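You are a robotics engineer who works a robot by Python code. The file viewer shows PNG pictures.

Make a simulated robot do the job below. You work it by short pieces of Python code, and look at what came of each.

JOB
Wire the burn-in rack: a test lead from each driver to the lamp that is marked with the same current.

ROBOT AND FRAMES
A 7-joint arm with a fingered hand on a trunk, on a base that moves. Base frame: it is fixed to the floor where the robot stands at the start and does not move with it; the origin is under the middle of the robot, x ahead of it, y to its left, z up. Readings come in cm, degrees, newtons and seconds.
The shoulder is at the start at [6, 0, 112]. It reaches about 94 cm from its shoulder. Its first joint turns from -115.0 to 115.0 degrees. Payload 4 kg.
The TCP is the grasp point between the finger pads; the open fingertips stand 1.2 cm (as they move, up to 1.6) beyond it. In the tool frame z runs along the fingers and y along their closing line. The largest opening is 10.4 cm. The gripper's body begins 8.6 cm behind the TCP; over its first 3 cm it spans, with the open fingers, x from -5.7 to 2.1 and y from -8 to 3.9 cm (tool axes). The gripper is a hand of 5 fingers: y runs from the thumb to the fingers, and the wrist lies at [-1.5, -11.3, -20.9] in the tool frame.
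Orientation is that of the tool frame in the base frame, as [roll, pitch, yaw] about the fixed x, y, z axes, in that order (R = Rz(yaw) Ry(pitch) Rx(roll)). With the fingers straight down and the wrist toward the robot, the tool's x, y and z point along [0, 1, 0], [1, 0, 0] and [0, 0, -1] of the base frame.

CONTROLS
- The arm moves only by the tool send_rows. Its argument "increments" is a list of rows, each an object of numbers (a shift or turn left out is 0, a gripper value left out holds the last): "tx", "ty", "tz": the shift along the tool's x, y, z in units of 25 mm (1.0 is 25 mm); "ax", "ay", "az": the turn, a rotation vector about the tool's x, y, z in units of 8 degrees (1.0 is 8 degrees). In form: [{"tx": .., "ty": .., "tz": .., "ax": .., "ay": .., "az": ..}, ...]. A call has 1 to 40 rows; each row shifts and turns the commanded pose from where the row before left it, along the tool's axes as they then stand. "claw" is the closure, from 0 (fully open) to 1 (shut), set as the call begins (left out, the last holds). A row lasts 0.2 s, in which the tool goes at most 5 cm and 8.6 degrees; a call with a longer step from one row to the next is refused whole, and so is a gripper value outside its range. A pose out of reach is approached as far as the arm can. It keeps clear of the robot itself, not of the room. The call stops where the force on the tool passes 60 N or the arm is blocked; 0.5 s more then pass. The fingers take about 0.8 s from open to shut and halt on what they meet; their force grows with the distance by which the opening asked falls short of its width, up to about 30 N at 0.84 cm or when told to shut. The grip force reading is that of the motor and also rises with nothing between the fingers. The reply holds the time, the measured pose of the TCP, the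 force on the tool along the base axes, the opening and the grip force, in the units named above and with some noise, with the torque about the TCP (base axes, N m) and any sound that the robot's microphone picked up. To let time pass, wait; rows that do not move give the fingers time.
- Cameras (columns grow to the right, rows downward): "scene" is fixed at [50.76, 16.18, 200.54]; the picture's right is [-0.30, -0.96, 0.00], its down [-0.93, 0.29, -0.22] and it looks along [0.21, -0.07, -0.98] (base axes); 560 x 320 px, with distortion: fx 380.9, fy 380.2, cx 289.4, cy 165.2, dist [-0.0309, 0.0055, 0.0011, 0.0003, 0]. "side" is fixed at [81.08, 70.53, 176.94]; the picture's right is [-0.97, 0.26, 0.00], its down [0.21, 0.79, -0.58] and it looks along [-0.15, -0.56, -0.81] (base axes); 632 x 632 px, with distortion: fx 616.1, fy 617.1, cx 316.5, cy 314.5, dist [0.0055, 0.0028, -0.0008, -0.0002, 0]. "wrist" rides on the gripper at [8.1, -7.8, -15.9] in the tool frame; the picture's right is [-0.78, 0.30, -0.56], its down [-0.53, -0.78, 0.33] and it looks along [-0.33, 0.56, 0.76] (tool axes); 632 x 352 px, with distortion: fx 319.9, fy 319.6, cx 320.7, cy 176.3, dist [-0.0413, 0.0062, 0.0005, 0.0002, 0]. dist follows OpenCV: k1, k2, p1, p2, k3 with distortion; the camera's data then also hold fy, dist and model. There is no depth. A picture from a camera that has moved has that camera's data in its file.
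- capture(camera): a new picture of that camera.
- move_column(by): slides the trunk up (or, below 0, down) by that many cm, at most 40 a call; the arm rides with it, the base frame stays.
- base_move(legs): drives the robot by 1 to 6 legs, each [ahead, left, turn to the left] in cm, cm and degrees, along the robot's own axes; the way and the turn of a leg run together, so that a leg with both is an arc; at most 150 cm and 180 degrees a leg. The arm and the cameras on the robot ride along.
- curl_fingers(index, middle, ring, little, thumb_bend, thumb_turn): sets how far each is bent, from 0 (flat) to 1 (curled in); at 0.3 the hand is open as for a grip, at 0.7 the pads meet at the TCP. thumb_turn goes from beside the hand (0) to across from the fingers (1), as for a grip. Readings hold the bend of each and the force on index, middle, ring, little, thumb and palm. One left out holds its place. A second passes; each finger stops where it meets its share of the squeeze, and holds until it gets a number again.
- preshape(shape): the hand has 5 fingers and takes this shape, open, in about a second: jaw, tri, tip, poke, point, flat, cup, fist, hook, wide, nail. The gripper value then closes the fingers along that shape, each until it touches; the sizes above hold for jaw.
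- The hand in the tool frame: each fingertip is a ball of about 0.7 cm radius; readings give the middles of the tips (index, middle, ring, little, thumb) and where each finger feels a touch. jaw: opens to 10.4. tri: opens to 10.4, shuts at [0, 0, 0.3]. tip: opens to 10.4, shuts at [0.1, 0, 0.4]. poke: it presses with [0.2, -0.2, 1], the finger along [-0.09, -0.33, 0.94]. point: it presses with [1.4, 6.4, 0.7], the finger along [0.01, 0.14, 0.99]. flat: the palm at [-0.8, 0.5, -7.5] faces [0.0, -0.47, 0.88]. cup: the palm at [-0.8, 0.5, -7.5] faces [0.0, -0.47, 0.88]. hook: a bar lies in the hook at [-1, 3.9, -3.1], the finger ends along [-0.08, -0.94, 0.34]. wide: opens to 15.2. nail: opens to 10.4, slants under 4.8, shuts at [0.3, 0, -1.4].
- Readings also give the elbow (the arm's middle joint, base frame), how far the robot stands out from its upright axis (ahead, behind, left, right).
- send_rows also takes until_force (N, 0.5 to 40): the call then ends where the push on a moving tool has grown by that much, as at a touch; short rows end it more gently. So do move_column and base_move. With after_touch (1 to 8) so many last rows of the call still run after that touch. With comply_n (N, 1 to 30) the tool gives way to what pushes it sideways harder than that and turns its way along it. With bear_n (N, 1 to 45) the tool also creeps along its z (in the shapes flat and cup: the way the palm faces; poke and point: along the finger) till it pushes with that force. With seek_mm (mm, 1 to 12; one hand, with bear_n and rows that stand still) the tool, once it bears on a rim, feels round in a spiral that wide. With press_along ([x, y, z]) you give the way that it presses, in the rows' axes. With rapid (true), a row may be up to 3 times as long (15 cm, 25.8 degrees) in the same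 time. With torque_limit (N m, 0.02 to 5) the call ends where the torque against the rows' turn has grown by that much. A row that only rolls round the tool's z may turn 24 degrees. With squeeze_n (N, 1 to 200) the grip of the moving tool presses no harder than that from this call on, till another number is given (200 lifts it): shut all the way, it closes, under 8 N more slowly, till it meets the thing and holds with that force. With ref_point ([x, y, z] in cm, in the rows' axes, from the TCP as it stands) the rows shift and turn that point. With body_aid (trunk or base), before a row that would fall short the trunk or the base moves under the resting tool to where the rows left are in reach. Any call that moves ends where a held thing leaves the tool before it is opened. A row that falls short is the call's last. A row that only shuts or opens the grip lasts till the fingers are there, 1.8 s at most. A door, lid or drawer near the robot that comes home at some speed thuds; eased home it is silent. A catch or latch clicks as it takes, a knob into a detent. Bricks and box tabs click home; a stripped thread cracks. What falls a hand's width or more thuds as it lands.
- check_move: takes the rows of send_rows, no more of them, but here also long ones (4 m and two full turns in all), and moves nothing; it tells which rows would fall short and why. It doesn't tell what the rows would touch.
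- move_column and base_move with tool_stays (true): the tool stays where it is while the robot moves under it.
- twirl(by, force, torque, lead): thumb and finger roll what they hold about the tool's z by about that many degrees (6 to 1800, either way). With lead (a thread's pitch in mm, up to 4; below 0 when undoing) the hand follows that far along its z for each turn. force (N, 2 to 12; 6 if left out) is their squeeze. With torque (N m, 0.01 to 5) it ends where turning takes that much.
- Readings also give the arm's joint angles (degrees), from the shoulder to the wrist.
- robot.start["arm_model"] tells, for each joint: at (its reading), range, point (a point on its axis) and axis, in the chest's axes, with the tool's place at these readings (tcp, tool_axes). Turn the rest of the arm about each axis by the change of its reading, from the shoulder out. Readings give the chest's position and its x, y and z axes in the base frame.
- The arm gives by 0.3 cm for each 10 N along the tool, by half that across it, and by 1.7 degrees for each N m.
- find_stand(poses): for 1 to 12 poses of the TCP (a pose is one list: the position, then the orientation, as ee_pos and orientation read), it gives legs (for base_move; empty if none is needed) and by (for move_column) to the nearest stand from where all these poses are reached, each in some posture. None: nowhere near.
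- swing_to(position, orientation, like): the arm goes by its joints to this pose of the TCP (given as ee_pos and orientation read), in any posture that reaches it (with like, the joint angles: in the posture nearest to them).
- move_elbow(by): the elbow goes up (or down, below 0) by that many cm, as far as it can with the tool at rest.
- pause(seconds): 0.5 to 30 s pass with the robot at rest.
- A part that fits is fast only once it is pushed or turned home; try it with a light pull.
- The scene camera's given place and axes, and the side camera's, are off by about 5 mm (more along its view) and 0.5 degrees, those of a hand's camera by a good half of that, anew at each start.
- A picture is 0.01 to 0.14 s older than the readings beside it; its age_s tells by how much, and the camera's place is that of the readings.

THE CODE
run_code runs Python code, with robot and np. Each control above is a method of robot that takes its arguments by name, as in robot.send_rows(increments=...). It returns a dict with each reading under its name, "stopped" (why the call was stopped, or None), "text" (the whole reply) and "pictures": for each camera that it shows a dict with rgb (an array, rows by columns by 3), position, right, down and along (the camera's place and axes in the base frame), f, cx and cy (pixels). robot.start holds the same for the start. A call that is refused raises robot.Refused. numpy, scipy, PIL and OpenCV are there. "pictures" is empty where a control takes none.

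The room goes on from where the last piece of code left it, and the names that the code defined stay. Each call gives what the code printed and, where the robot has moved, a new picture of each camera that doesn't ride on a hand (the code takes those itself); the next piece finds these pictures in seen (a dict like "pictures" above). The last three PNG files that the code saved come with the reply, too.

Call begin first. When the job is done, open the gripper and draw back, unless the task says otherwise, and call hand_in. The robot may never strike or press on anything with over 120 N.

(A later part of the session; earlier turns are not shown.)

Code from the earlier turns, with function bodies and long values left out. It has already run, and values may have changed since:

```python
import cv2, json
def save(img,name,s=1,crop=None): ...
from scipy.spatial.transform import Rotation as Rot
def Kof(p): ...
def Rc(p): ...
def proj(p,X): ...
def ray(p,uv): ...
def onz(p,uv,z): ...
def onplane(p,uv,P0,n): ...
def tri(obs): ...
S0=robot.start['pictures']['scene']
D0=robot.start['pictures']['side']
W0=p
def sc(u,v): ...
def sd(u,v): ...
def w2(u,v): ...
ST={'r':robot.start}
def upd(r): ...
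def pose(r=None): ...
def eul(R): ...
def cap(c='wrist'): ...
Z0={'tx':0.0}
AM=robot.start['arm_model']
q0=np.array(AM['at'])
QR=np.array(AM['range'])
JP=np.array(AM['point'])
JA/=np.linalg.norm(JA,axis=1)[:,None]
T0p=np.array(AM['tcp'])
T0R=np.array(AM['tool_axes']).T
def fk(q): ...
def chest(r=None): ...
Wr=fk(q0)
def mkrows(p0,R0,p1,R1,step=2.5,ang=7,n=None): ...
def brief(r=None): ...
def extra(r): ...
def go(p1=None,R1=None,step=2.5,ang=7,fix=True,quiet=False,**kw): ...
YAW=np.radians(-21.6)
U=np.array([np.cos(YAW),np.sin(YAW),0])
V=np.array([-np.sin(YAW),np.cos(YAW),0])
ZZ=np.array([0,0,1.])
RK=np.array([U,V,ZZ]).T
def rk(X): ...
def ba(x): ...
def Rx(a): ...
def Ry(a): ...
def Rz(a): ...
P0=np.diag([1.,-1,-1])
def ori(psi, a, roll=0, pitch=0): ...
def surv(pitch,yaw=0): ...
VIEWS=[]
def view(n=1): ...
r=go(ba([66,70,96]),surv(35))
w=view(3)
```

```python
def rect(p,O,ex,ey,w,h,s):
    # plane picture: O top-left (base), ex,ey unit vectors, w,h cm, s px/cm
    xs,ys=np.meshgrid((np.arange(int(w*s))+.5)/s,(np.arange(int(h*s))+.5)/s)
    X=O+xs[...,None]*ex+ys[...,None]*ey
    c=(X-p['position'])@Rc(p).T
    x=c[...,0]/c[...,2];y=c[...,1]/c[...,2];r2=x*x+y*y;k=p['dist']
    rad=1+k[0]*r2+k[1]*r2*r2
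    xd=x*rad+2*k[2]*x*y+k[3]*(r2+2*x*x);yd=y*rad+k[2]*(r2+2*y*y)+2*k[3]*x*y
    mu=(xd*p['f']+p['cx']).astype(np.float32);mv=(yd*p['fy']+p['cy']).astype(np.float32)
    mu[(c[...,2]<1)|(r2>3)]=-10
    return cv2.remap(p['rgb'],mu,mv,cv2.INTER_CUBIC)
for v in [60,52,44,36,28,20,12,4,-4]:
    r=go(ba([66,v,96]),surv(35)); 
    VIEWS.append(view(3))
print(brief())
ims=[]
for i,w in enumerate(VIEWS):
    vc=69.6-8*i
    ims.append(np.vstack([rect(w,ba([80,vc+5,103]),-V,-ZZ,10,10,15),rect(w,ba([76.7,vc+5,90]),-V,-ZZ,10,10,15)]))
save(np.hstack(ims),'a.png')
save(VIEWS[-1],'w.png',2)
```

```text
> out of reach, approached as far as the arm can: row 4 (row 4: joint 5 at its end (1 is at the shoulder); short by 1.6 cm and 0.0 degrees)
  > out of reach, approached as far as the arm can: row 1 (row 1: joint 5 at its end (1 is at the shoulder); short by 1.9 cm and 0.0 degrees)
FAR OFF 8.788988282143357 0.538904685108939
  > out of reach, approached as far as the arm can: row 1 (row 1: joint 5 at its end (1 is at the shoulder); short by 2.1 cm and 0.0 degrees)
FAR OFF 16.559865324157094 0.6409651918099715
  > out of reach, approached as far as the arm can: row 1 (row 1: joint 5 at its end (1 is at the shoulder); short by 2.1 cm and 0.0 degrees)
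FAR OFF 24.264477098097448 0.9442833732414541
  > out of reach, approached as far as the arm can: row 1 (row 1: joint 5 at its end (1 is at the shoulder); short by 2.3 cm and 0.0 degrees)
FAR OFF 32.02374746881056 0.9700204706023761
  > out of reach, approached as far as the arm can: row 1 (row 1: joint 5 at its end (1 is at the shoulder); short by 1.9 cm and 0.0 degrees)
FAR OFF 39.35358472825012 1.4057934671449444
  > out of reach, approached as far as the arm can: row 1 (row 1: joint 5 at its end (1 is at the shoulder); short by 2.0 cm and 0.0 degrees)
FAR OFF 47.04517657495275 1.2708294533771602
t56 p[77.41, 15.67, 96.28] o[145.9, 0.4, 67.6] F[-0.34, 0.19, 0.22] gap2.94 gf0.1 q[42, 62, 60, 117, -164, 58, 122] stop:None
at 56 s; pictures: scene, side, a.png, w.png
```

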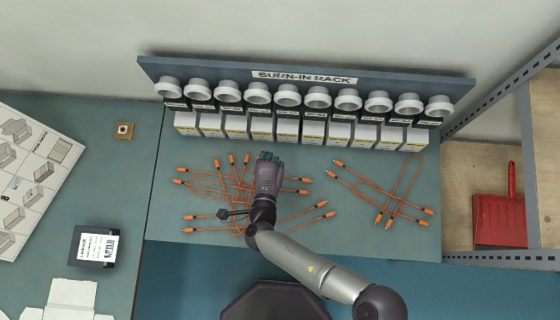

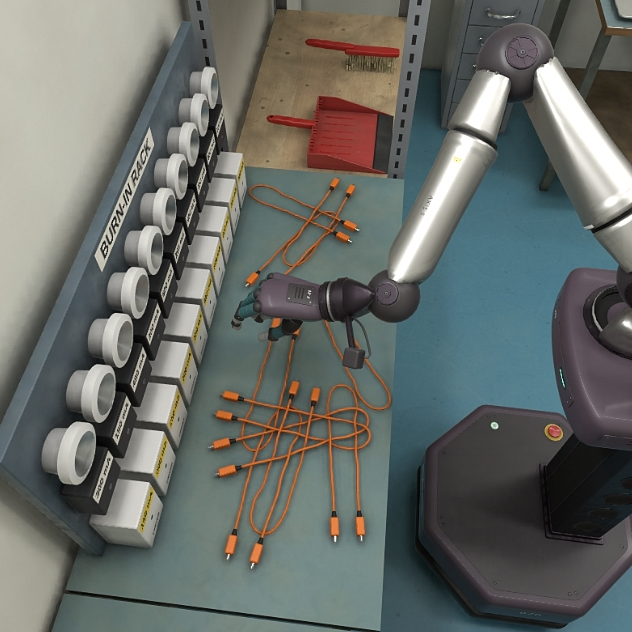

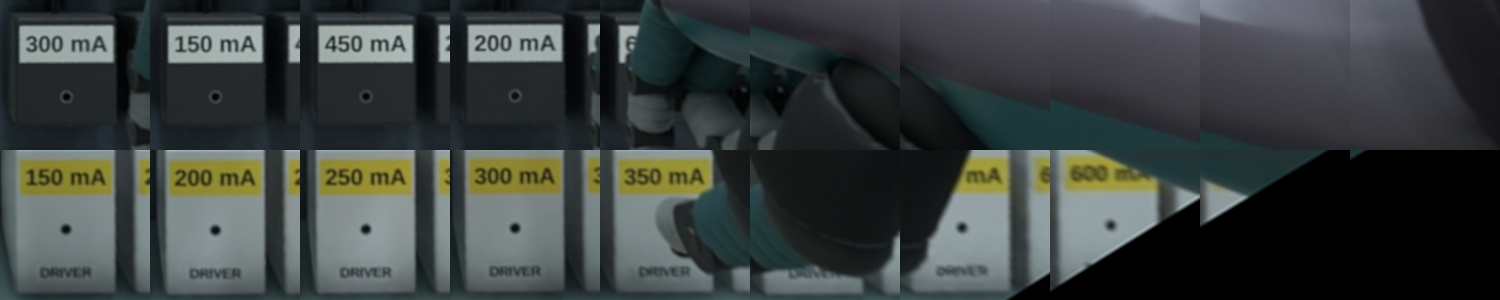

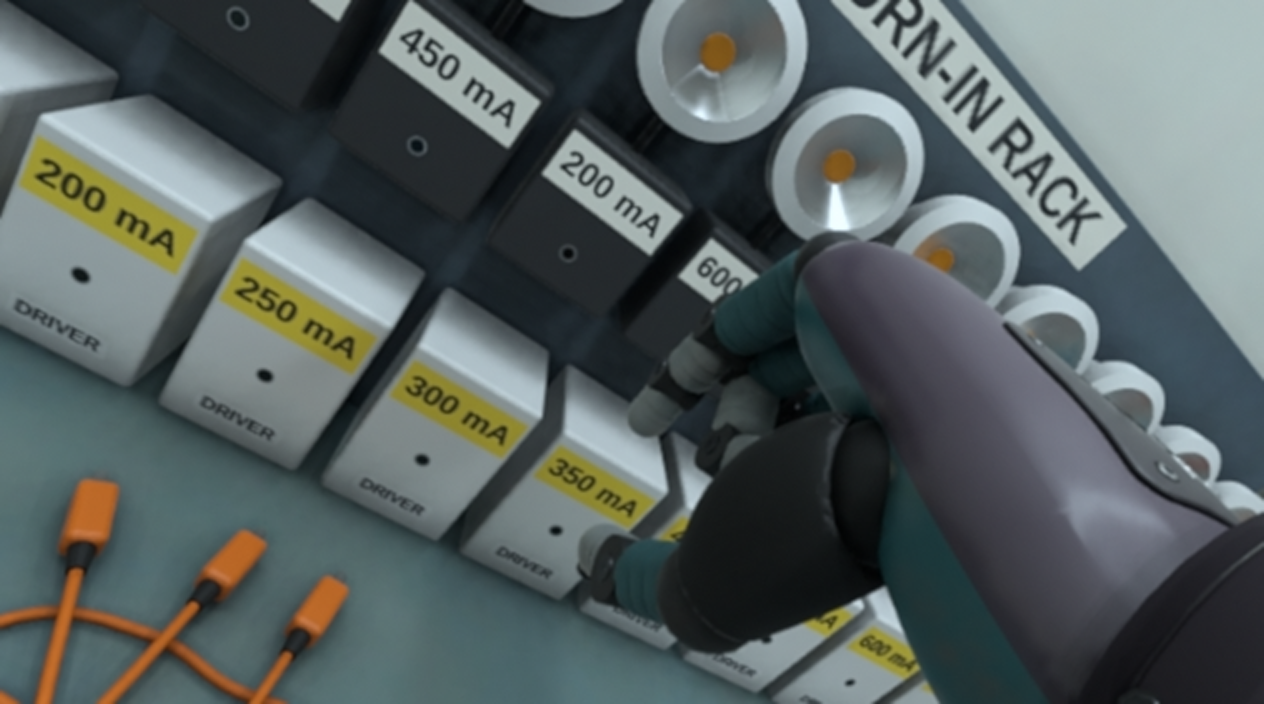

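```python
VIEWS=VIEWS[:5]
SH=JP[1].copy(); WT=np.array([-1.49,-11.34,-20.92])
def elbow_swivel(q):
    _,_,pts,_=fk(q); e=pts[3]-pts[1]; w=pts[5]-pts[1]; w/=np.linalg.norm(w)
    up=ZZ-w*w[2]; up/=np.linalg.norm(up); rt=np.cross(w,up)
    return np.degrees(np.arctan2(e@rt,e@up))
from scipy.optimize import least_squares
def ik(p,R,qi,ch=None,sw=0):
    cp,cR=ch or chest()
    pl=cR.T@(np.array(p)-cp);Rl=cR.T@R
    def f(q):
        a,b,_,_=fk(q)
        return np.r_[a-pl,Rot.from_matrix(Rl.T@b).as_rotvec()*30,(elbow_swivel(q)-sw)*0.02]
    s=least_squares(f,np.clip(qi,QR[:,0]+.1,QR[:,1]-.1),bounds=(QR[:,0],QR[:,1]),max_nfev=60)
    return s.x,np.linalg.norm(s.fun[:6])
def chat(u,v,z=112,yaw=0): return ba([u,v,z]),RK@Rz(yaw)
ch=chat(3,38)
for nm,x,R in [('ins D1',[75,69.6,85],ori(0,35)),('ins D5',[75,37.6,85],ori(0,35)),('ins D7',[75,21,85],ori(0,35)),('ins L1',[78,69.6,97],ori(0,35)),('ins L5',[78,37.6,97],ori(0,35)),
  ('pick left',[55,60,81],ori(90,35)),('pick left',[55,38,81],ori(90,35)),('pick fwd',[65,55,81],ori(0,35)),('pick right',[58,45,81],ori(-90,35)),('pick -45',[58,45,81],ori(-45,35)),('pick 135',[58,45,81],ori(135,35)),('surv',[66,38,96],surv(35))]:
    out=[]
    for qi in ([0,30,0,90,-90,50,90],[0,30,0,90,90,-50,-90],[0,30,0,90,0,50,0],[0,30,0,90,90,50,90],[0,30,0,90,-90,-50,-90],[0,30,0,90,-90,-50,90],[0,30,0,90,90,50,-90]):
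        q,e=ik(ba(x),R,qi,ch)
        t=tuple(int(round(k)) for k in q)
        if e<.1 and not any(np.abs(np.array(t)-o).max()<4 for o in out): out.append(t)
    print(nm,x,out)
```

```text
ins D1 [75, 69.6, 85] [(-39, 90, 0, 19, -50, 79, 155), (-39, 90, 0, 19, 130, -79, -25)]
ins D5 [75, 37.6, 85] [(-14, 63, -4, 76, -72, 43, 172), (-12, 63, 0, 76, 105, -45, -7), (-44, 80, -57, 76, -164, -26, -60)]
ins D7 [75, 21, 85] [(5, 62, -1, 78, -87, 33, 172), (6, 62, 0, 78, 92, -33, -8), (-24, 76, -50, 78, -164, -12, -76)]
ins L1 [78, 69.6, 97] []
ins L5 [78, 37.6, 97] [(-11, 53, 0, 71, -62, 50, 154), (-11, 53, 0, 71, 118, -50, -26), (-42, 70, -62, 71, -164, -37, -69)]
pick left [55, 60, 81] [(-14, 56, 0, 113, -28, -39, 56), (-14, 56, 0, 113, 152, 39, -124)]
pick left [55, 38, 81] [(21, 56, 0, 110, -69, -43, 66), (21, 56, 0, 110, 111, 43, -114)]
pick fwd [65, 55, 81] [(-52, 70, -28, 80, -36, 42, 172), (-34, 66, 0, 80, 113, -55, 7), (-30, 66, 5, 80, -71, 58, -172)]
pick right [58, 45, 81] [(-18, 82, 2, 41, 164, -104, 34), (-19, 82, 0, 41, -14, 103, -147), (-31, 86, -35, 41, -164, -104, 21)]
pick -45 [58, 45, 81] [(-52, 78, -43, 75, 4, 67, 172), (-27, 68, 0, 75, 140, -75, 18), (-57, 83, -53, 75, -164, -68, -15)]
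pick 135 [58, 45, 81] [(11, 66, 0, 80, -118, -59, 90), (11, 66, 0, 80, 62, 59, -90)]
surv [66, 38, 96] [(2, 40, 0, 118, -3, -49, 1)]
at 56 s; pictures: none, as the robot has not moved
```

```python
class Halt(Exception): pass
def go(p1=None,R1=None,step=2.5,ang=7,fix=True,quiet=False,soft=False,**kw):
    p0,R0=pose()
    p1=p0 if p1 is None else np.array(p1,float); R1=R0 if R1 is None else R1
    rows=mkrows(p0,R0,p1,R1,step,ang)
    for i in range(0,len(rows),40):
        r=upd(robot.send_rows(increments=rows[i:i+40],**kw))
        e=extra(r)
        if e and not quiet: print('  >',e)
        if r['stopped'] or 'out of reach' in e:
            if soft: return r
            raise Halt(brief(r)+' '+e)
    if fix:
        p,R=pose(); ep=np.linalg.norm(p-p1); ea=np.degrees(Rot.from_matrix(R.T@R1).magnitude())
        if ep>2 or ea>6: raise Halt('far off %.1f %.1f '%(ep,ea)+brief())
        elif ep>0.12 or ea>0.6:
            r=upd(robot.send_rows(increments=mkrows(p,R,p1,R1,step,ang),**{k:v for k,v in kw.items() if k!='claw'}))
            e=extra(r)
            if e and not quiet: print('  >>',e)
    return r
go(ba([62,55,105]));go(ba([52,66,130]));print(brief())
R=surv(35);p=ba([58,55,128])
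q,e=ik(p,R,[0,30,0,90,0,-50,0]);print(q,e)
r=upd(robot.swing_to(position=[float(x) for x in p],orientation=eul(R),like=[float(x) for x in q]));print(brief(),extra(r))
```

```text
t62 p[72.62, 42.28, 129.9] o[146.0, 0.4, 67.6] F[0.0, 0.4, -1.4] gap2.94 gf0.1 q[27, 27, 102, 100, -98, 78, 89] stop:None
[-29.05  -3.7    0.78 107.43 102.53 -28.6  -94.27] 4.553874417051492e-14
t67 p[74.18, 29.79, 128.12] o[145.1, 0.1, 68.4] F[-0.2, 0.5, -0.2] gap2.94 gf0.1 q[-25, -4, 4, 108, 104, -28, -95] stop:None
at 67 s; pictures: scene, side
```

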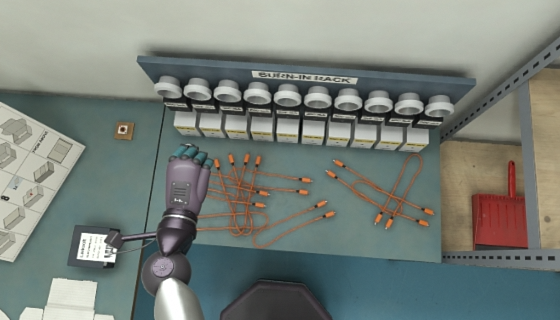

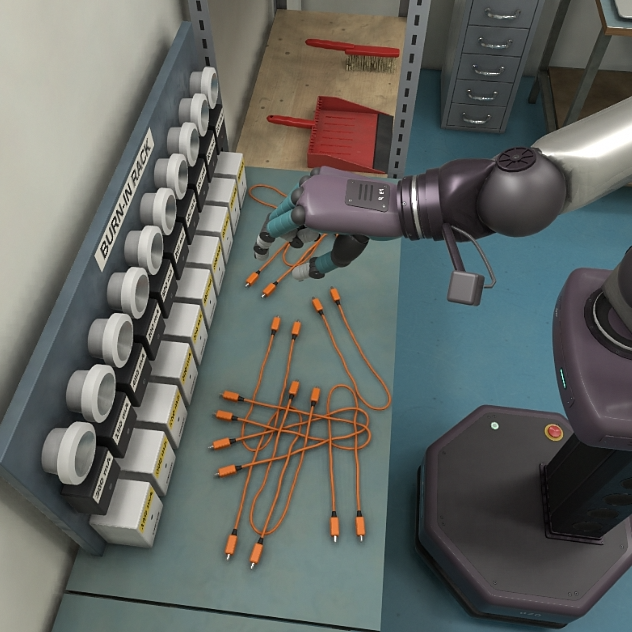

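```python
go(ba([62,62,105]));print(brief())
for v in [60,44,36,28,20,12,4,-4]:
    r=go(ba([66,v,96]),surv(35)); print(brief())
    VIEWS.append(view(3))
ims=[]
for i,w in zip([1,3,4,5,6,7,8,9],VIEWS[5:]):
    vc=69.6-8*i
    ims.append(np.vstack([rect(w,ba([80,vc+5,103]),-V,-ZZ,10,10,15),rect(w,ba([76.7,vc+5,90]),-V,-ZZ,10,10,15)]))
save(np.hstack(ims),'a.png')
save(VIEWS[-1],'w.png',2)
```

```text
t70 p[80.44, 34.85, 104.94] o[145.1, 0.2, 68.4] F[-0.1, 0.4, 0.5] gap2.94 gf0.0 q[-31, 28, 6, 112, 54, -45, -35] stop:None
t72 p[83.46, 31.6, 96.02] o[144.9, -0.3, 68.4] F[-0.3, 0.8, -0.3] gap2.94 gf0.0 q[-26, 44, 5, 108, 39, -50, -21] stop:None
t74 p[77.6, 16.57, 96.1] o[144.8, 0.2, 68.4] F[0.5, -0.3, -0.6] gap2.94 gf0.2 q[-7, 39, 1, 118, 9, -50, -4] stop:None
t77 p[74.74, 9.08, 95.91] o[145.4, -0.3, 68.4] F[-0.6, 0.1, 0.1] gap2.94 gf0.0 q[4, 40, -1, 118, -8, -49, 4] stop:None
t79 p[71.58, 1.6, 96.21] o[145.1, 0.3, 69.1] F[-0.3, 0.0, 0.4] gap2.94 gf0.0 q[15, 40, -3, 115, -24, -50, 12] stop:None
t82 p[68.78, -5.66, 95.85] o[145.3, 0.2, 68.6] F[0.7, -0.6, -0.3] gap2.94 gf0.2 q[25, 43, -4, 109, -38, -50, 20] stop:None
t84 p[65.78, -13.06, 96.03] o[144.9, 0.1, 68.2] F[-0.2, -0.5, 0.2] gap2.94 gf0.0 q[32, 47, -6, 100, -50, -51, 29] stop:None
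t87 p[62.78, -20.55, 96.13] o[144.6, 0.1, 68.2] F[-0.1, 0.4, 1.4] gap2.94 gf0.0 q[39, 52, -8, 88, -61, -52, 40] stop:None
t90 p[59.97, -28.07, 96.07] o[145.2, -0.1, 68.3] F[0.0, 0.4, 1.0] gap2.94 gf0.0 q[44, 59, -11, 73, -71, -54, 52] stop:None
at 90 s; pictures: scene, side, a.png, w.png
```

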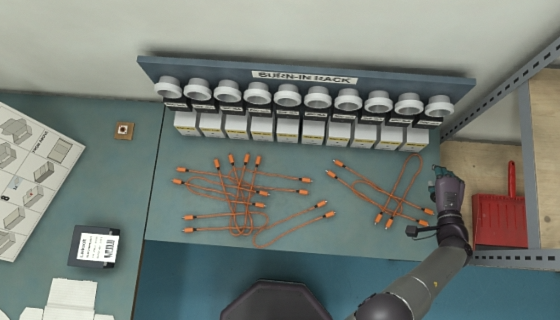

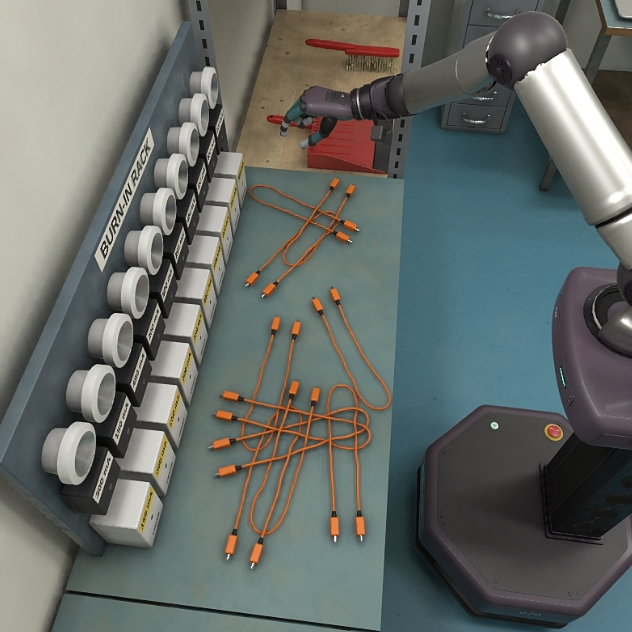

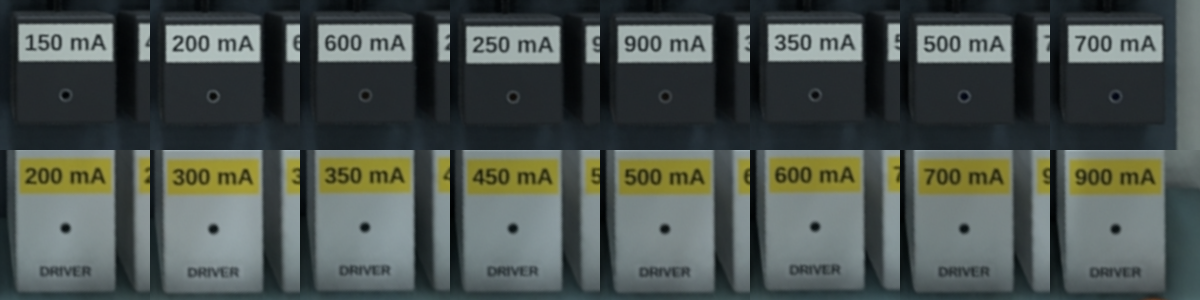

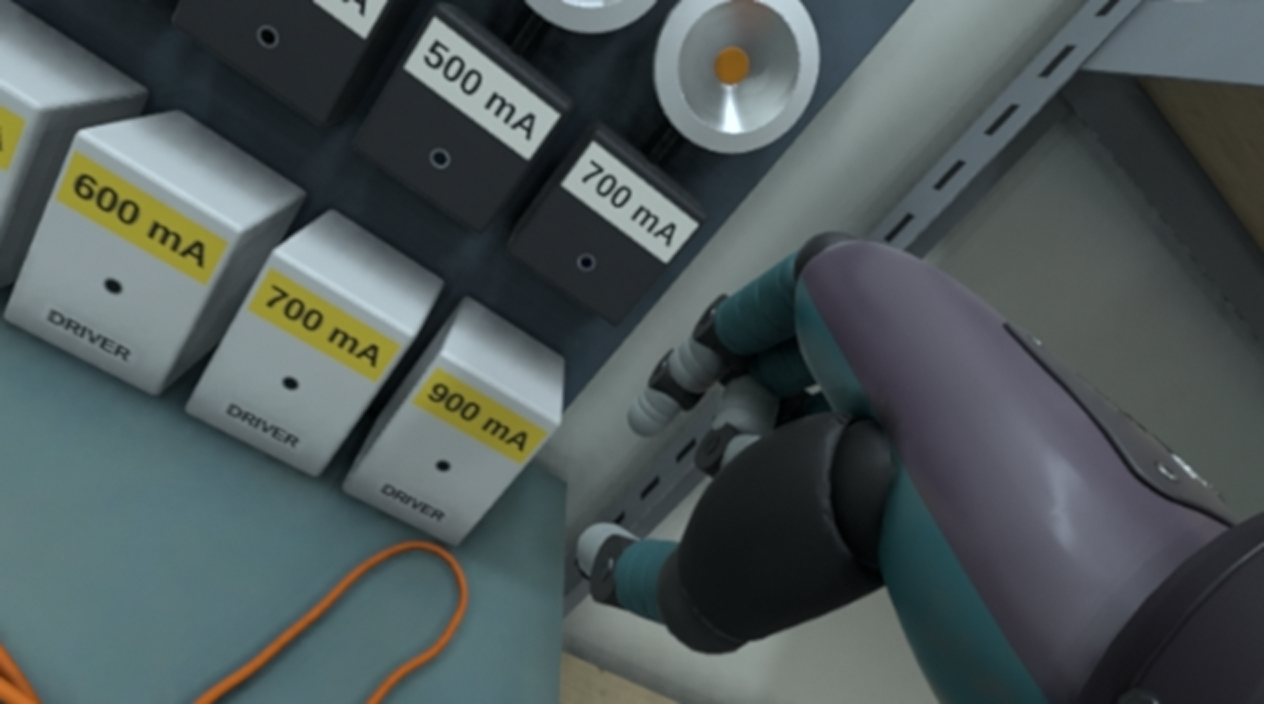

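```python
DRV=[150,200,250,300,350,450,500,600,700,900];LMP=[300,150,450,200,600,250,900,350,500,700]
go(ba([64,14,100]))
for x,R in [([66,14,100],surv(20,25)),([66,22,92],surv(40,25)),([68,30,94],ori(45,35)),([70,36,98],ori(20,45)),([70,46,102],ori(10,60)),([68,50,94],ori(40,45)),([66,56,100],surv(10,15)),([68,50,92],surv(45,10)),([64,40,104],surv(30,-15)),([68,58,102],ori(30,55))]:
    go(ba(x),R); print(brief()); VIEWS.append(view(3))
save(np.vstack([np.hstack([VIEWS[-10+2*i+j]['rgb'] for j in range(2)]) for i in range(5)]),'a.png')
```

```text
t95 p[66.64, -11.27, 99.92] o[160.1, 0.0, 93.4] F[0.0, 1.2, -0.6] gap2.94 gf0.0 q[31, 45, -11, 82, -99, -56, 65] stop:None
t98 p[69.46, -3.85, 92.02] o[139.9, -0.2, 93.6] F[-0.1, 0.2, 0.1] gap2.94 gf0.1 q[36, 56, 2, 95, -71, -64, 27] stop:None
t102 p[74.38, 2.88, 93.82] o[-180.0, -35.1, 23.2] F[-0.7, 0.5, 0.8] gap2.94 gf0.1 q[17, 40, 6, 105, -5, -14, 48] stop:None
t105 p[78.47, 7.85, 98.11] o[-179.8, -45.0, -1.6] F[0.3, -0.8, 0.0] gap2.94 gf0.0 q[-30, 42, -32, 106, 52, -15, 43] stop:None
t108 p[82.02, 16.82, 102.07] o[-179.9, -60.0, -11.7] F[-0.5, -0.6, -0.8] gap2.94 gf0.1 q[-50, 46, -38, 104, 85, -29, 38] stop:None
t111 p[81.56, 21.45, 93.99] o[-179.7, -45.2, 18.2] F[-0.3, 0.0, 0.2] gap2.94 gf0.1 q[-31, 43, -20, 109, 26, -23, 59] stop:None
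t115 p[81.95, 27.63, 99.89] o[170.1, -0.1, 83.4] F[0.1, -0.2, -0.7] gap2.94 gf0.0 q[-17, 32, 0, 100, -25, 2, 26] stop:None
t118 p[81.89, 21.48, 91.83] o[135.1, 0.2, 78.3] F[-0.8, -0.3, 0.1] gap2.94 gf0.0 q[-34, 58, -27, 111, 5, -66, 21] stop:None
t120 p[74.18, 13.66, 103.97] o[150.1, -0.2, 53.6] F[-0.3, 0.1, 0.7] gap2.94 gf0.0 q[-45, 29, -42, 119, 26, -25, 3] stop:None
t124 p[84.67, 28.88, 102.0] o[179.9, -54.9, 8.3] F[-0.2, 0.2, -0.4] gap2.94 gf0.0 q[-53, 41, -30, 104, 72, -25, 35] stop:None
at 124 s; pictures: scene, side, a.png
```

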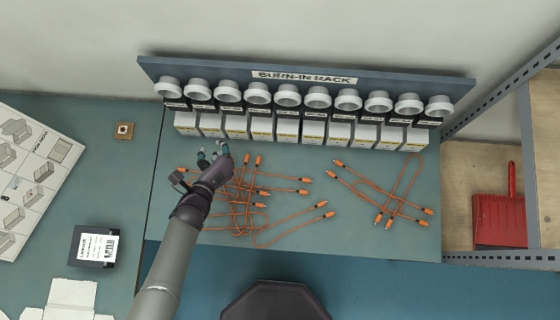

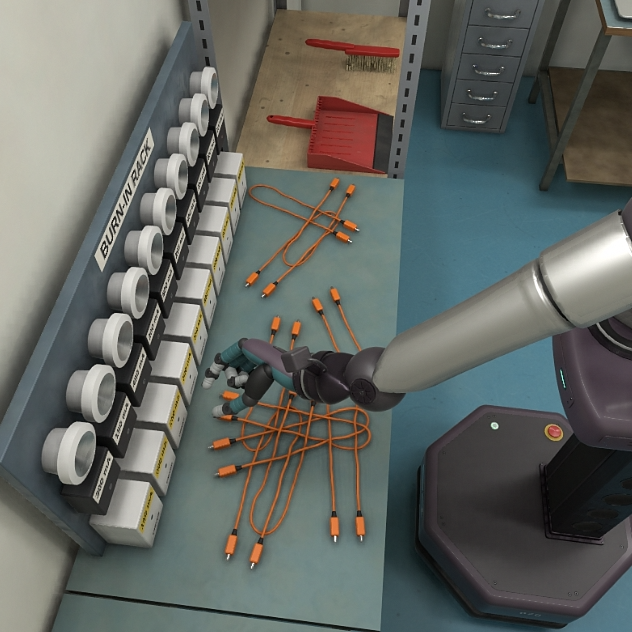

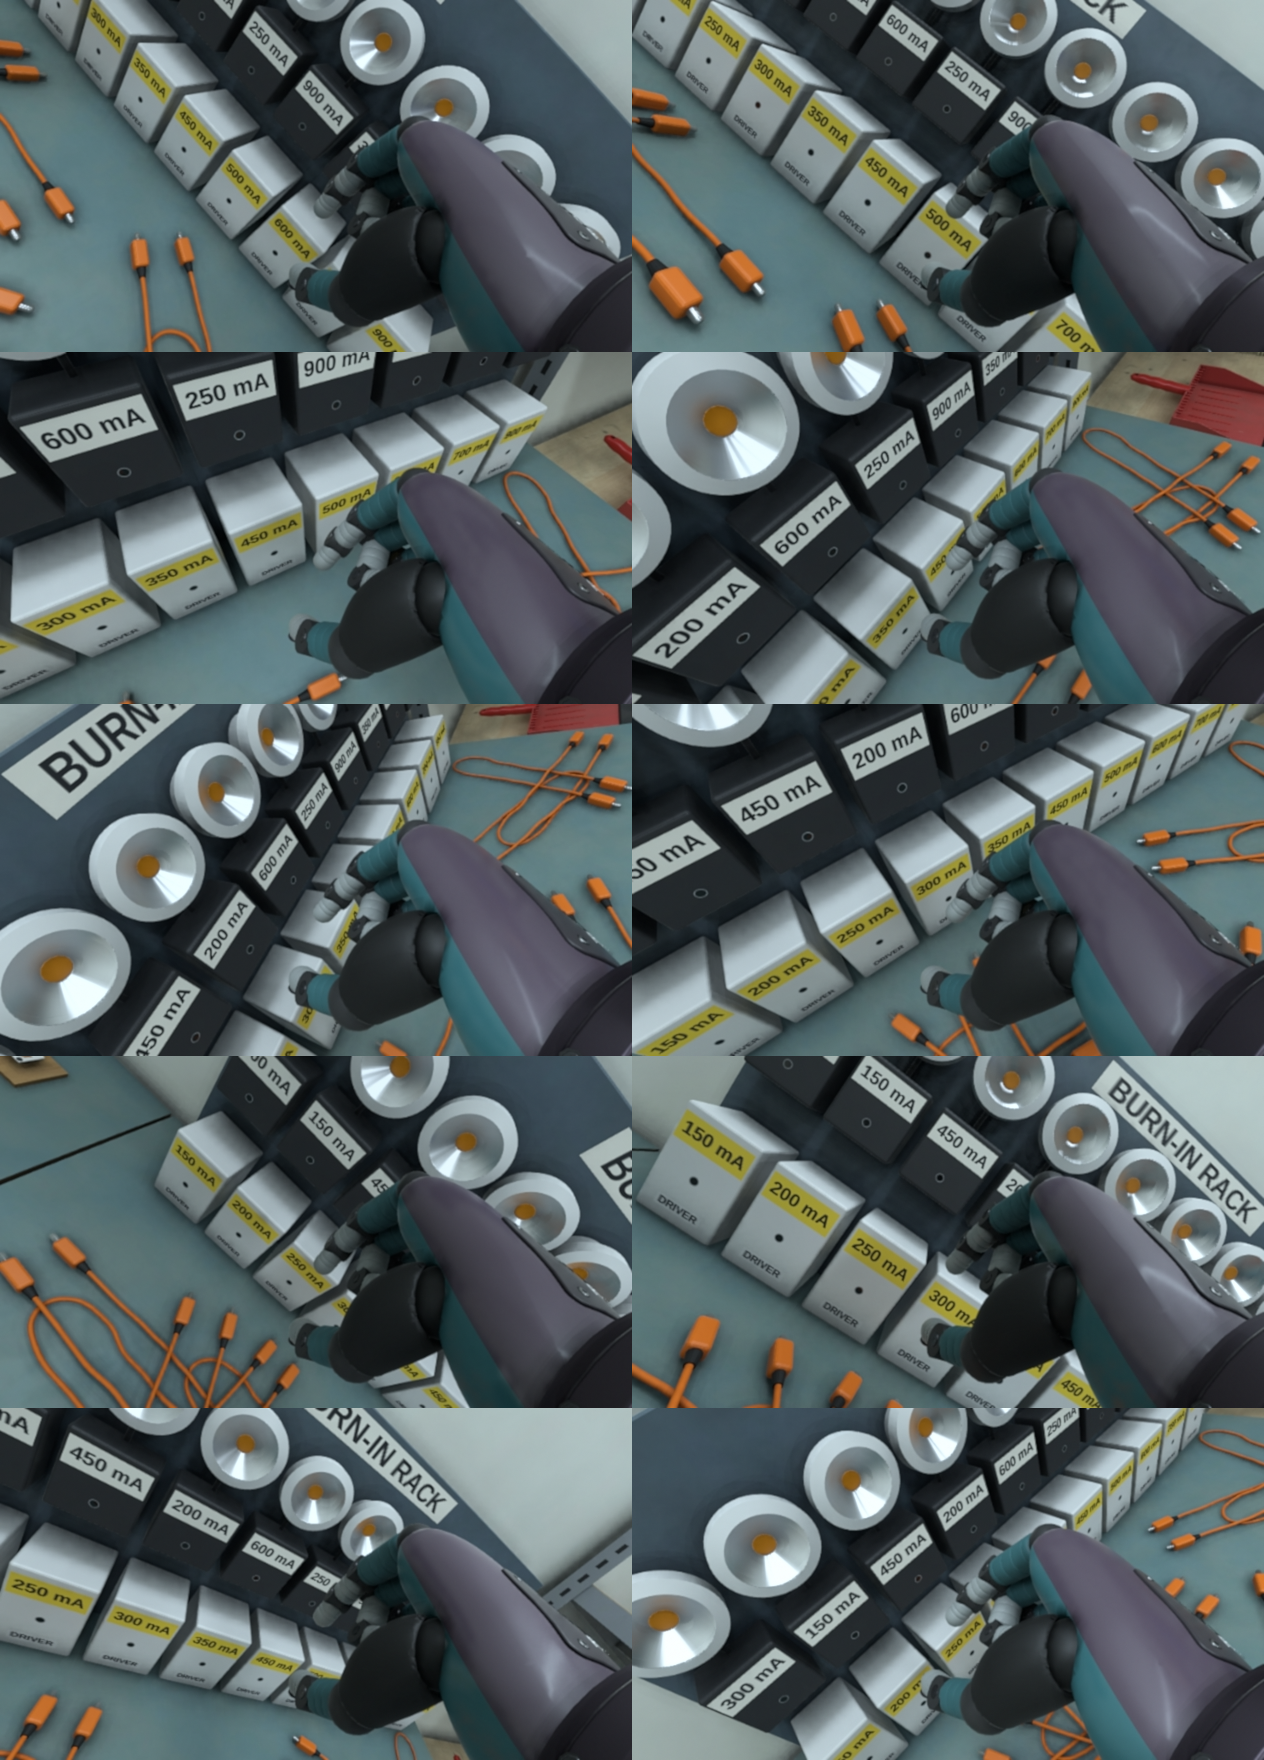

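```python
HP=np.array([(283,268),(298,254),(330,262),(340,235),(308,215),(312,195),(350,145),(405,110),(450,118),(520,165),(590,230),(632,255),(632,352),(455,352),(430,300),(400,325),(340,332),(285,300)])
HM=np.zeros((352,632),np.uint8);cv2.fillPoly(HM,[HP],1);HM=cv2.dilate(HM,np.ones((9,9),np.uint8))
SOCK={}
for i in range(10):
    SOCK['D%d'%(i+1)]=ba([76.7,70.25-8*i,84.75]);SOCK['L%d'%(i+1)]=ba([80,70.25-8*i,96.6])
def findsock(w,name,X=None,half=1.3,mask=HM):
    X=SOCK[name] if X is None else X
    uv=proj(w,X)[0]; c=Rc(w)@(X-w['position'])
    H,Wd=w['rgb'].shape[:2]
    if c[2]<3 or not(10<uv[0]<Wd-10 and 10<uv[1]<H-10): return None
    if mask is not None and mask[int(uv[1]),int(uv[0])]: return None
    d=X-w['position'];dist=np.linalg.norm(d);cosv=d@U/dist
    if cosv<0.3 or dist>48: return None
    s=40
    im=rect(w,X+V*half+ZZ*half,-V,-ZZ,2*half,2*half,s).astype(np.float32).mean(2)
    n=int(.62*s)*2+1;yy,xx=(np.mgrid[:n,:n]-n//2)/s;rr=np.hypot(xx,yy)
    t=(rr>.3)*1. if name[0]=='D' else np.where(rr<.3,0,np.where(rr<.43,1.0,.35))
    t=cv2.GaussianBlur(t.astype(np.float32),(0,0),max(1,0.7*s*dist/w['f']))
    m=cv2.matchTemplate(im,t,cv2.TM_CCOEFF_NORMED)
    _,mx,_,(a,b)=cv2.minMaxLoc(m)
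    if a in(0,m.shape[1]-1) or b in(0,m.shape[0]-1): return None
    da=.5*(m[b,a-1]-m[b,a+1])/(m[b,a-1]-2*mx+m[b,a+1]);db=.5*(m[b-1,a]-m[b+1,a])/(m[b-1,a]-2*mx+m[b+1,a])
    P=X+V*half+ZZ*half-V*(a+da+n//2+.5)/s-ZZ*(b+db+n//2+.5)/s
    return proj(w,P)[0],mx,P
OBS=[]
for k,w in enumerate(VIEWS):
    o=[]
    for nm in SOCK:
        f=findsock(w,nm)
        if f and f[1]>(.8 if nm[0]=='D' else .62): OBS.append((k,nm,f[0]));o.append('%s(%.2f:%.2f,%.2f)'%(nm,f[1],*rk(f[2]-SOCK[nm])[1:]))
    print(k,' '.join(o))
```

```text
0 D1(0.99:-0.05,-0.05) L1(0.97:-0.09,-0.06) D4(0.99:0.15,0.07)
1 D1(0.98:-0.04,-0.16) L1(0.98:0.03,-0.11) D2(0.98:-0.02,-0.11) L2(0.98:-0.02,-0.06)
2 D1(0.98:-0.13,-0.15) L1(0.76:0.03,-0.13) D2(0.98:-0.10,-0.09) L2(0.98:-0.02,-0.08) D3(0.99:-0.04,-0.04) L3(0.97:-0.06,-0.03)
3 D2(0.98:-0.10,-0.07) L2(0.97:0.05,-0.07) D3(0.98:-0.06,-0.02) L3(0.96:0.01,-0.03) D4(0.99:0.01,0.04) L4(0.96:0.00,0.01)
4 D2(0.98:-0.16,-0.14) L2(0.96:-0.01,-0.16) D3(0.99:-0.11,-0.09) L3(0.98:-0.04,-0.12) D4(0.99:-0.04,-0.04) L4(0.97:-0.07,-0.07)
5 D1(0.98:-0.07,-0.00) L1(0.98:0.00,0.00) D2(0.99:-0.03,0.03) L2(0.96:-0.04,0.05)
6 D2(0.98:0.05,-0.15) L2(0.94:0.22,-0.12) D3(0.98:0.07,-0.09) L3(0.97:0.17,-0.08) D4(0.98:0.12,-0.03) L4(0.97:0.14,-0.02)
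7 D3(0.98:-0.14,0.01) L3(0.97:0.01,-0.04) D4(0.98:-0.07,0.05) L4(0.97:0.00,0.00) D5(0.99:0.02,0.09) L5(0.98:-0.02,0.03)
8 D4(0.98:-0.04,-0.08) L4(0.97:0.12,-0.14) D5(0.99:0.05,-0.03) L5(0.97:0.12,-0.12) D6(0.98:0.15,0.01) L6(0.97:0.13,-0.07)
9 D5(0.98:-0.09,-0.10) L5(0.97:0.07,-0.11) D6(0.98:-0.04,-0.06) L6(0.97:0.03,-0.07) D7(0.99:0.02,-0.02) L7(0.98:-0.01,-0.04)
10 D6(0.98:-0.15,0.01) L6(0.97:0.02,-0.03) D7(0.99:-0.08,0.07) L7(0.98:0.01,0.02) D8(0.99:0.00,0.13) L8(0.96:-0.00,0.06)
11 D7(0.98:-0.06,-0.09) L7(0.98:0.11,-0.11) D8(0.98:-0.00,-0.05) L8(0.96:0.07,-0.08) D9(0.99:0.06,-0.00) L9(0.97:0.07,-0.03)
12 D8(0.98:-0.11,-0.14) L8(0.97:0.06,-0.12) D9(0.98:-0.07,-0.08) L9(0.97:0.01,-0.07) D10(0.98:-0.03,-0.03) L10(0.97:-0.03,-0.03)
13 D5(0.99:-0.38,0.20) L5(0.94:-0.06,0.08) D6(0.99:-0.34,0.26) L6(0.92:-0.12,0.12) D7(0.99:-0.28,0.31) L7(0.93:-0.15,0.18) D8(0.99:-0.21,0.37)
14 D3(0.99:-0.44,-0.27) D4(0.99:-0.40,-0.23) L4(0.74:-0.10,-0.20) D5(0.99:-0.34,-0.20) L5(0.85:-0.12,-0.16) D6(0.99:-0.29,-0.16) L6(0.98:-0.14,-0.13)
15 D4(0.98:-0.12,0.34) D5(0.98:-0.03,0.44) L5(0.94:0.09,0.11) D6(0.98:0.11,0.54) L6(0.92:0.08,0.18) L7(0.91:0.12,0.23) L8(0.91:0.18,0.29) L9(0.89:0.32,0.35)
16 L4(0.93:0.03,0.10) D5(0.97:0.08,0.63) L5(0.93:0.05,0.14) L6(0.90:0.06,0.19) L7(0.85:0.14,0.23) L8(0.79:0.21,0.28)
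17 L3(0.92:0.07,-0.13) L4(0.93:0.04,-0.07) L5(0.83:0.02,-0.02) L6(0.77:-0.00,0.02) L7(0.67:-0.01,0.04) L8(0.77:0.06,0.12)
18 D1(0.98:-0.07,0.07) D2(0.98:-0.05,0.13) L2(0.93:0.11,-0.01) D3(0.98:-0.01,0.19) L3(0.94:0.05,0.02) L4(0.95:0.01,0.06) L5(0.92:-0.01,0.09) D7(0.97:0.47,0.44)
19 D1(0.98:-0.05,0.23) L1(0.93:0.10,0.07) D2(0.98:0.01,0.30) L2(0.91:0.07,0.12) D3(0.98:0.09,0.37)
20 D1(0.98:-0.16,-0.30) D2(0.98:-0.12,-0.26) L2(0.97:0.01,-0.17) D3(0.98:-0.09,-0.22) L3(0.97:-0.03,-0.13)
21 D3(0.99:0.01,0.05) L3(0.93:0.07,-0.10) D4(0.99:0.09,0.10) L4(0.92:0.07,-0.07) D5(0.99:0.19,0.14) L5(0.91:0.09,-0.03) D6(0.98:0.29,0.19)
22 L1(0.93:0.19,-0.13) L2(0.92:0.10,-0.06) L3(0.87:0.03,-0.02) L4(0.90:-0.01,0.05) L5(0.78:-0.00,0.10) L6(0.74:0.05,0.17)
at 124 s; pictures: none, as the robot has not moved
```

```python
names=list(SOCK)
# nominal mount
cp_n=np.mean([(w['position']-w['tp'])@w['tR'] for w in VIEWS],0); 
cR_n=Rot.from_matrix([ (Rc(w)@w['tR']).T for w in VIEWS]).mean().as_matrix()  # cam->tool
print(cp_n,np.std([(w['position']-w['tp'])@w['tR'] for w in VIEWS],0),np.degrees([ (Rot.from_matrix((Rc(w)@w['tR'])@cR_n)).magnitude() for w in VIEWS]))
def corr(w,dp,dr,wp=np.zeros(3),wr=np.zeros(3)):
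    p=dict(w);R=Rc(w).T
    p['position']=w['position']+R@dp+wp
    R2=Rot.from_rotvec(wr).as_matrix()@R@Rot.from_rotvec(dr).as_matrix()
    p['right'],p['down'],p['along']=R2.T
    return p
nV=len(VIEWS)
def res(x,sp=0.05,sr=0.05):
    dp,dr=x[:3],x[3:6]/57.3;X=x[6:66].reshape(20,3);pv=x[66:].reshape(nV,6)
    out=[]
    for k in range(nV):
        p=corr(VIEWS[k],dp,dr,pv[k,:3],pv[k,3:]/57.3)
        o=[(names.index(n),uv) for kk,n,uv in OBS if kk==k]
        out.append(((proj(p,X[[i for i,_ in o]])-np.array([u for _,u in o]))/.15).ravel())
    out.append((pv[:,:3]/sp).ravel());out.append((pv[:,3:]/sr).ravel())
    return np.concatenate(out)
x0=np.r_[np.zeros(6),np.array([SOCK[n] for n in names]).ravel(),np.zeros(6*nV)]
s=least_squares(res,x0,loss='soft_l1',max_nfev=15)
x=s.x;print('mount',x[:6],'rms px',np.sqrt(np.mean(s.fun[:2*len(OBS)]**2))*.15)
print('view pose sd',x[66:].reshape(nV,6).std(0))
X=x[6:66].reshape(20,3)
for n,p in zip(names,X): print(n,rk(p))
CDP,CDR=x[:3].copy(),x[3:6]/57.3
```

```text
[  8.14  -7.85 -15.9 ] [0.09 0.08 0.08] [0.04 0.16 0.06 0.12 0.13 0.14 0.15 0.08 0.14 0.13 0.13 0.15 0.14 0.07 0.26 0.2  0.12 0.14 0.07 0.14 0.12 0.06 0.2 ]
mount [ 0.08 -0.01  0.04  0.02 -0.05  0.26] rms px 0.08626145261778204
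view pose sd [0.06 0.06 0.07 0.02 0.02 0.03]
D1 [76.87 70.2  84.68]
L1 [79.86 70.19 96.67]
D2 [76.89 62.21 84.67]
L2 [79.88 62.2  96.68]
D3 [76.9  54.21 84.68]
L3 [79.88 54.21 96.68]
D4 [76.92 46.22 84.67]
L4 [79.91 46.22 96.67]
D5 [76.94 38.22 84.65]
L5 [79.92 38.22 96.66]
D6 [76.97 30.22 84.64]
L6 [79.94 30.22 96.67]
D7 [76.94 22.21 84.68]
L7 [79.93 22.22 96.67]
D8 [76.95 14.21 84.68]
L8 [79.94 14.22 96.68]
D9 [76.9   6.22 84.73]
L9 [79.97  6.23 96.67]
D10 [76.77 -1.73 84.83]
L10 [80.01 -1.79 96.67]
at 124 s; pictures: none, as the robot has not moved
```

```python
YAW=np.radians(-21.6)
for i in range(10):
    v=70.21-8*i; du=0.0018*(70.2-v)
    SOCK['D%d'%(i+1)]=ba([76.87+du,v,84.68]);SOCK['L%d'%(i+1)]=ba([79.86+du,v,96.68])
CP=cp_n+cR_n@CDP; CR=cR_n@Rot.from_rotvec(CDR).as_matrix(); print(CP,CR.T)
def view(n=1):
    r=upd(robot.pause(seconds=0.5))
    ps=[cap() for i in range(n)]
    p=dict(ps[0]); p['rgb']=np.mean([x['rgb'] for x in ps],0).round().astype(np.uint8)
    p=corr(p,CDP,CDR)
    p['tp'],p['tR']=pose(r); p['q']=r['joint angles']; p['base']=r['robot x, y, heading']; p['tips']=np.array(r['fingertips']); p['gap']=r['finger_gap']
    return p
def top(w,u0,u1,v0,v1,z=80.6,s=20):
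    return rect(w,ba([u1,v1,z]),-V,-U,v1-v0,u1-u0,s)
TV=[]
go(ba([60,60,102]),surv(0))
for x in [[58,60,92],[48,58,92],[48,44,92],[58,44,92],[58,30,92],[50,20,92]]:
    go(ba(x),surv(0)); print(brief()); TV.append(view(3))
save(np.vstack([np.hstack([TV[2*i+j]['rgb'] for j in range(2)]) for i in range(3)]),'a.png',1.3)
```

```text
[  8.07  -7.79 -15.92] [[-0.78  0.29 -0.55]
 [-0.53 -0.78  0.34]
 [-0.33  0.56  0.76]]
t129 p[76.0, 34.38, 92.09] o[179.8, 0.1, 68.8] F[0.8, -0.2, 0.5] gap2.94 gf0.0 q[-62, 45, -43, 105, 52, 10, -13] stop:None
t132 p[66.1, 36.22, 92.02] o[-179.8, -0.3, 68.6] F[-0.9, 0.1, 0.7] gap2.94 gf0.1 q[-69, 33, -41, 123, 51, -1, -13] stop:None
t134 p[60.8, 23.33, 92.03] o[180.0, 0.1, 68.1] F[-0.3, 0.1, 0.7] gap2.94 gf0.0 q[-17, 22, -7, 133, 19, -12, -9] stop:None
t136 p[70.11, 19.55, 92.01] o[-179.7, 0.2, 68.6] F[-0.4, -0.6, 0.2] gap2.94 gf0.1 q[-14, 31, -8, 115, 17, -2, -10] stop:None
t138 p[65.04, 6.48, 91.98] o[179.8, -0.3, 68.2] F[0.0, -0.5, -0.7] gap2.94 gf0.0 q[30, 34, 20, 113, 0, -1, -18] stop:None
t142 p[53.95, 0.16, 91.95] o[179.9, 0.2, 68.6] F[-0.2, -0.2, 1.0] gap2.94 gf0.0 q[67, 36, 41, 119, -12, 1, -28] stop:None
at 142 s; pictures: scene, side, a.png
```

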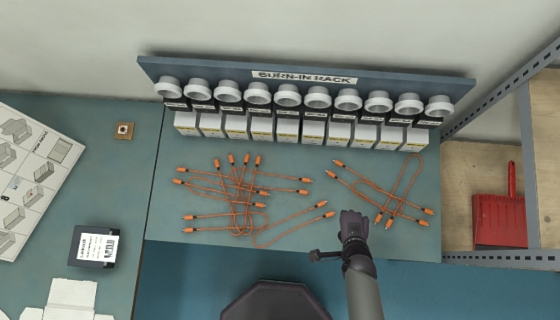

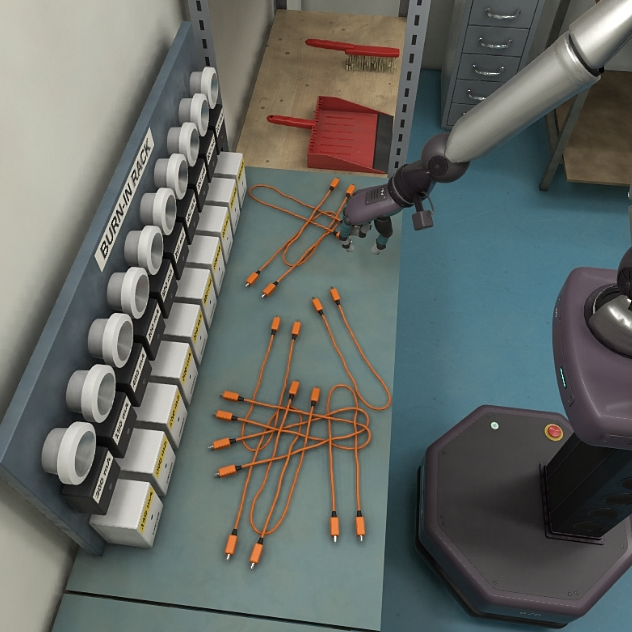

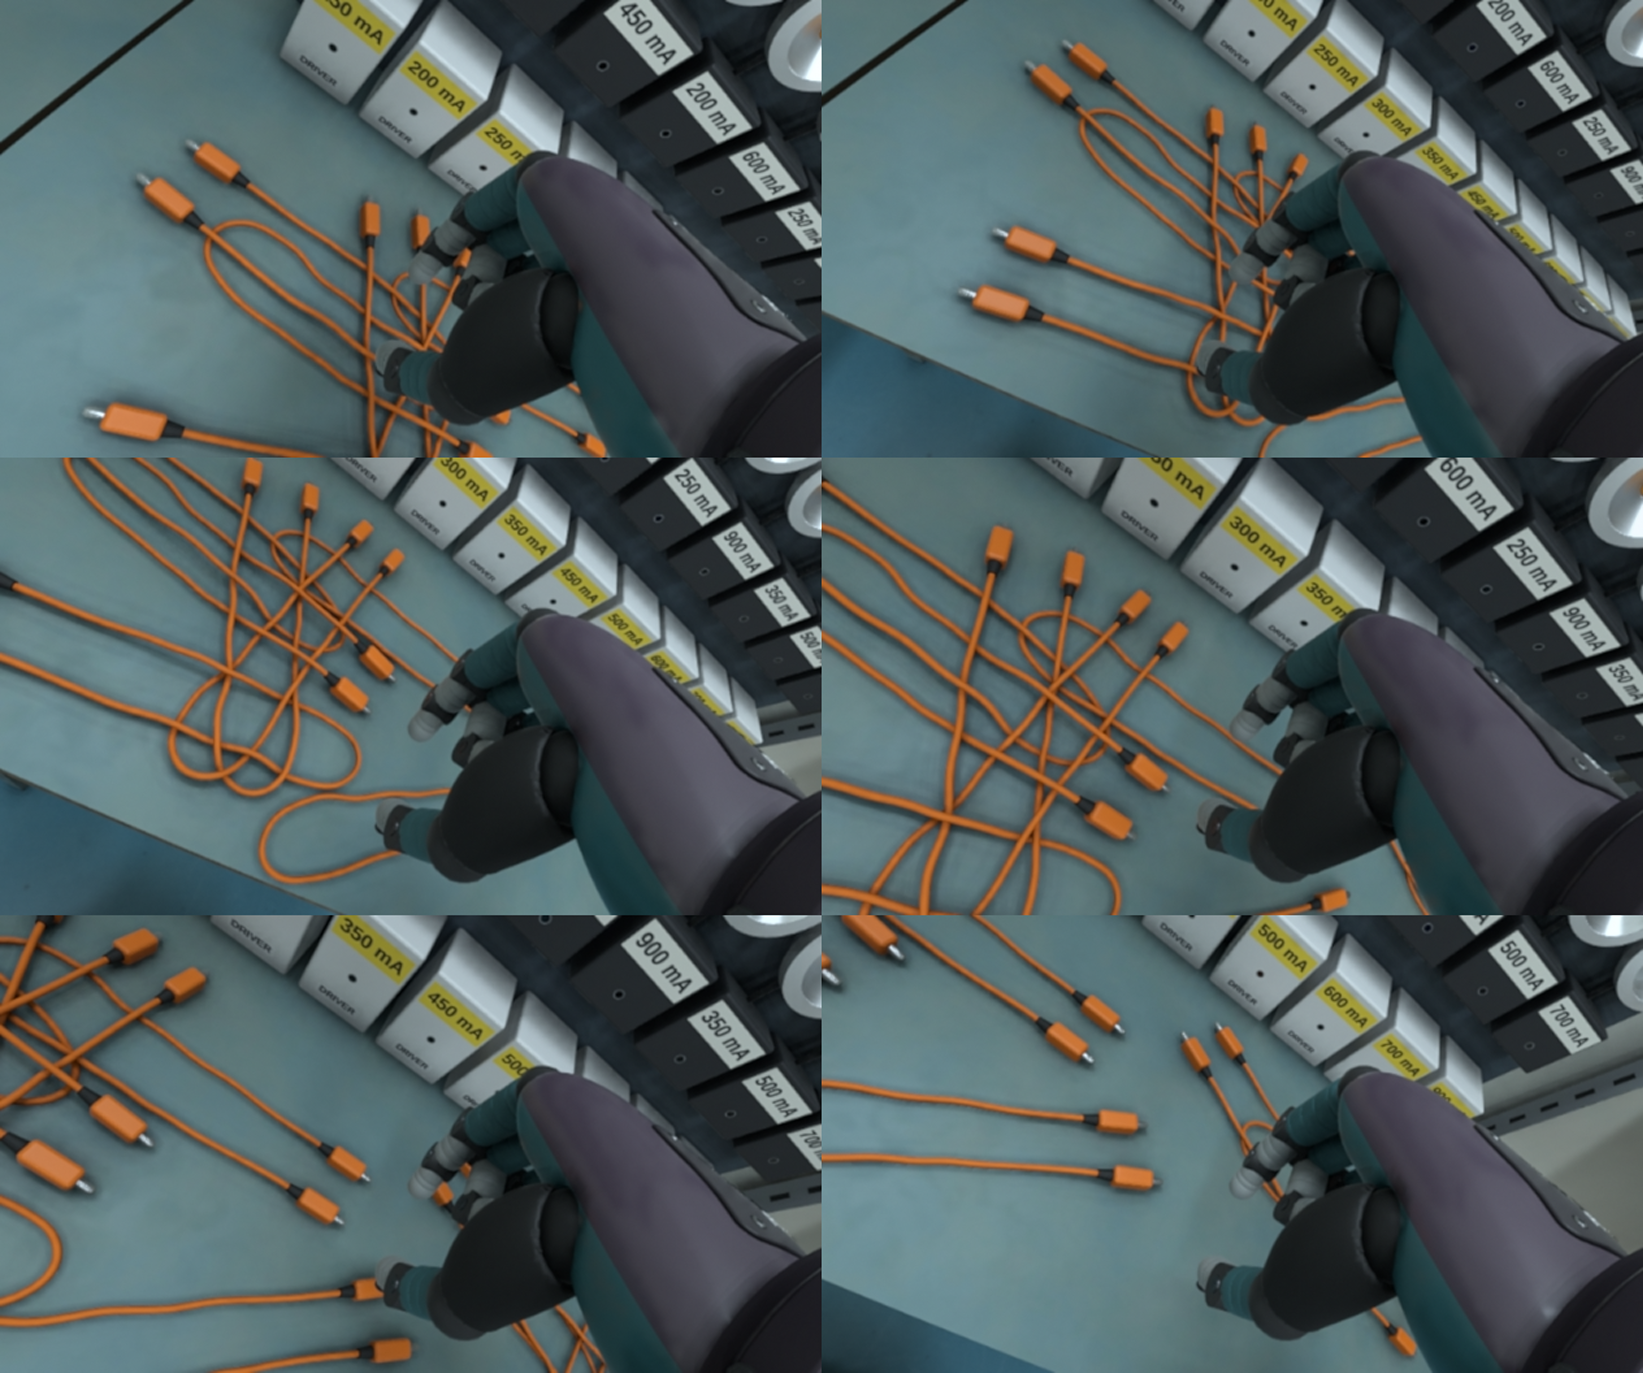

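```python
save(TV[3],'a.png',4,(0,30,340,352))
save(TV[2],'b.png',4,(60,0,380,330))
ims=[]
def grid(im,s,step=1):
    im=im.copy()
    for k in range(0,im.shape[1],int(s*step)): im[:6,k]=255;im[-6:,k]=255
    for k in range(0,im.shape[0],int(s*step)): im[k,:6]=255;im[k,-6:]=255
    return im
for w in TV[:2]+VIEWS[19:20]:
    ims.append(grid(top(w,44,53,61,71,80.5,50),50))
save(np.hstack(ims),'c.png')
```

```text
at 142 s; pictures: a.png, b.png, c.png
```

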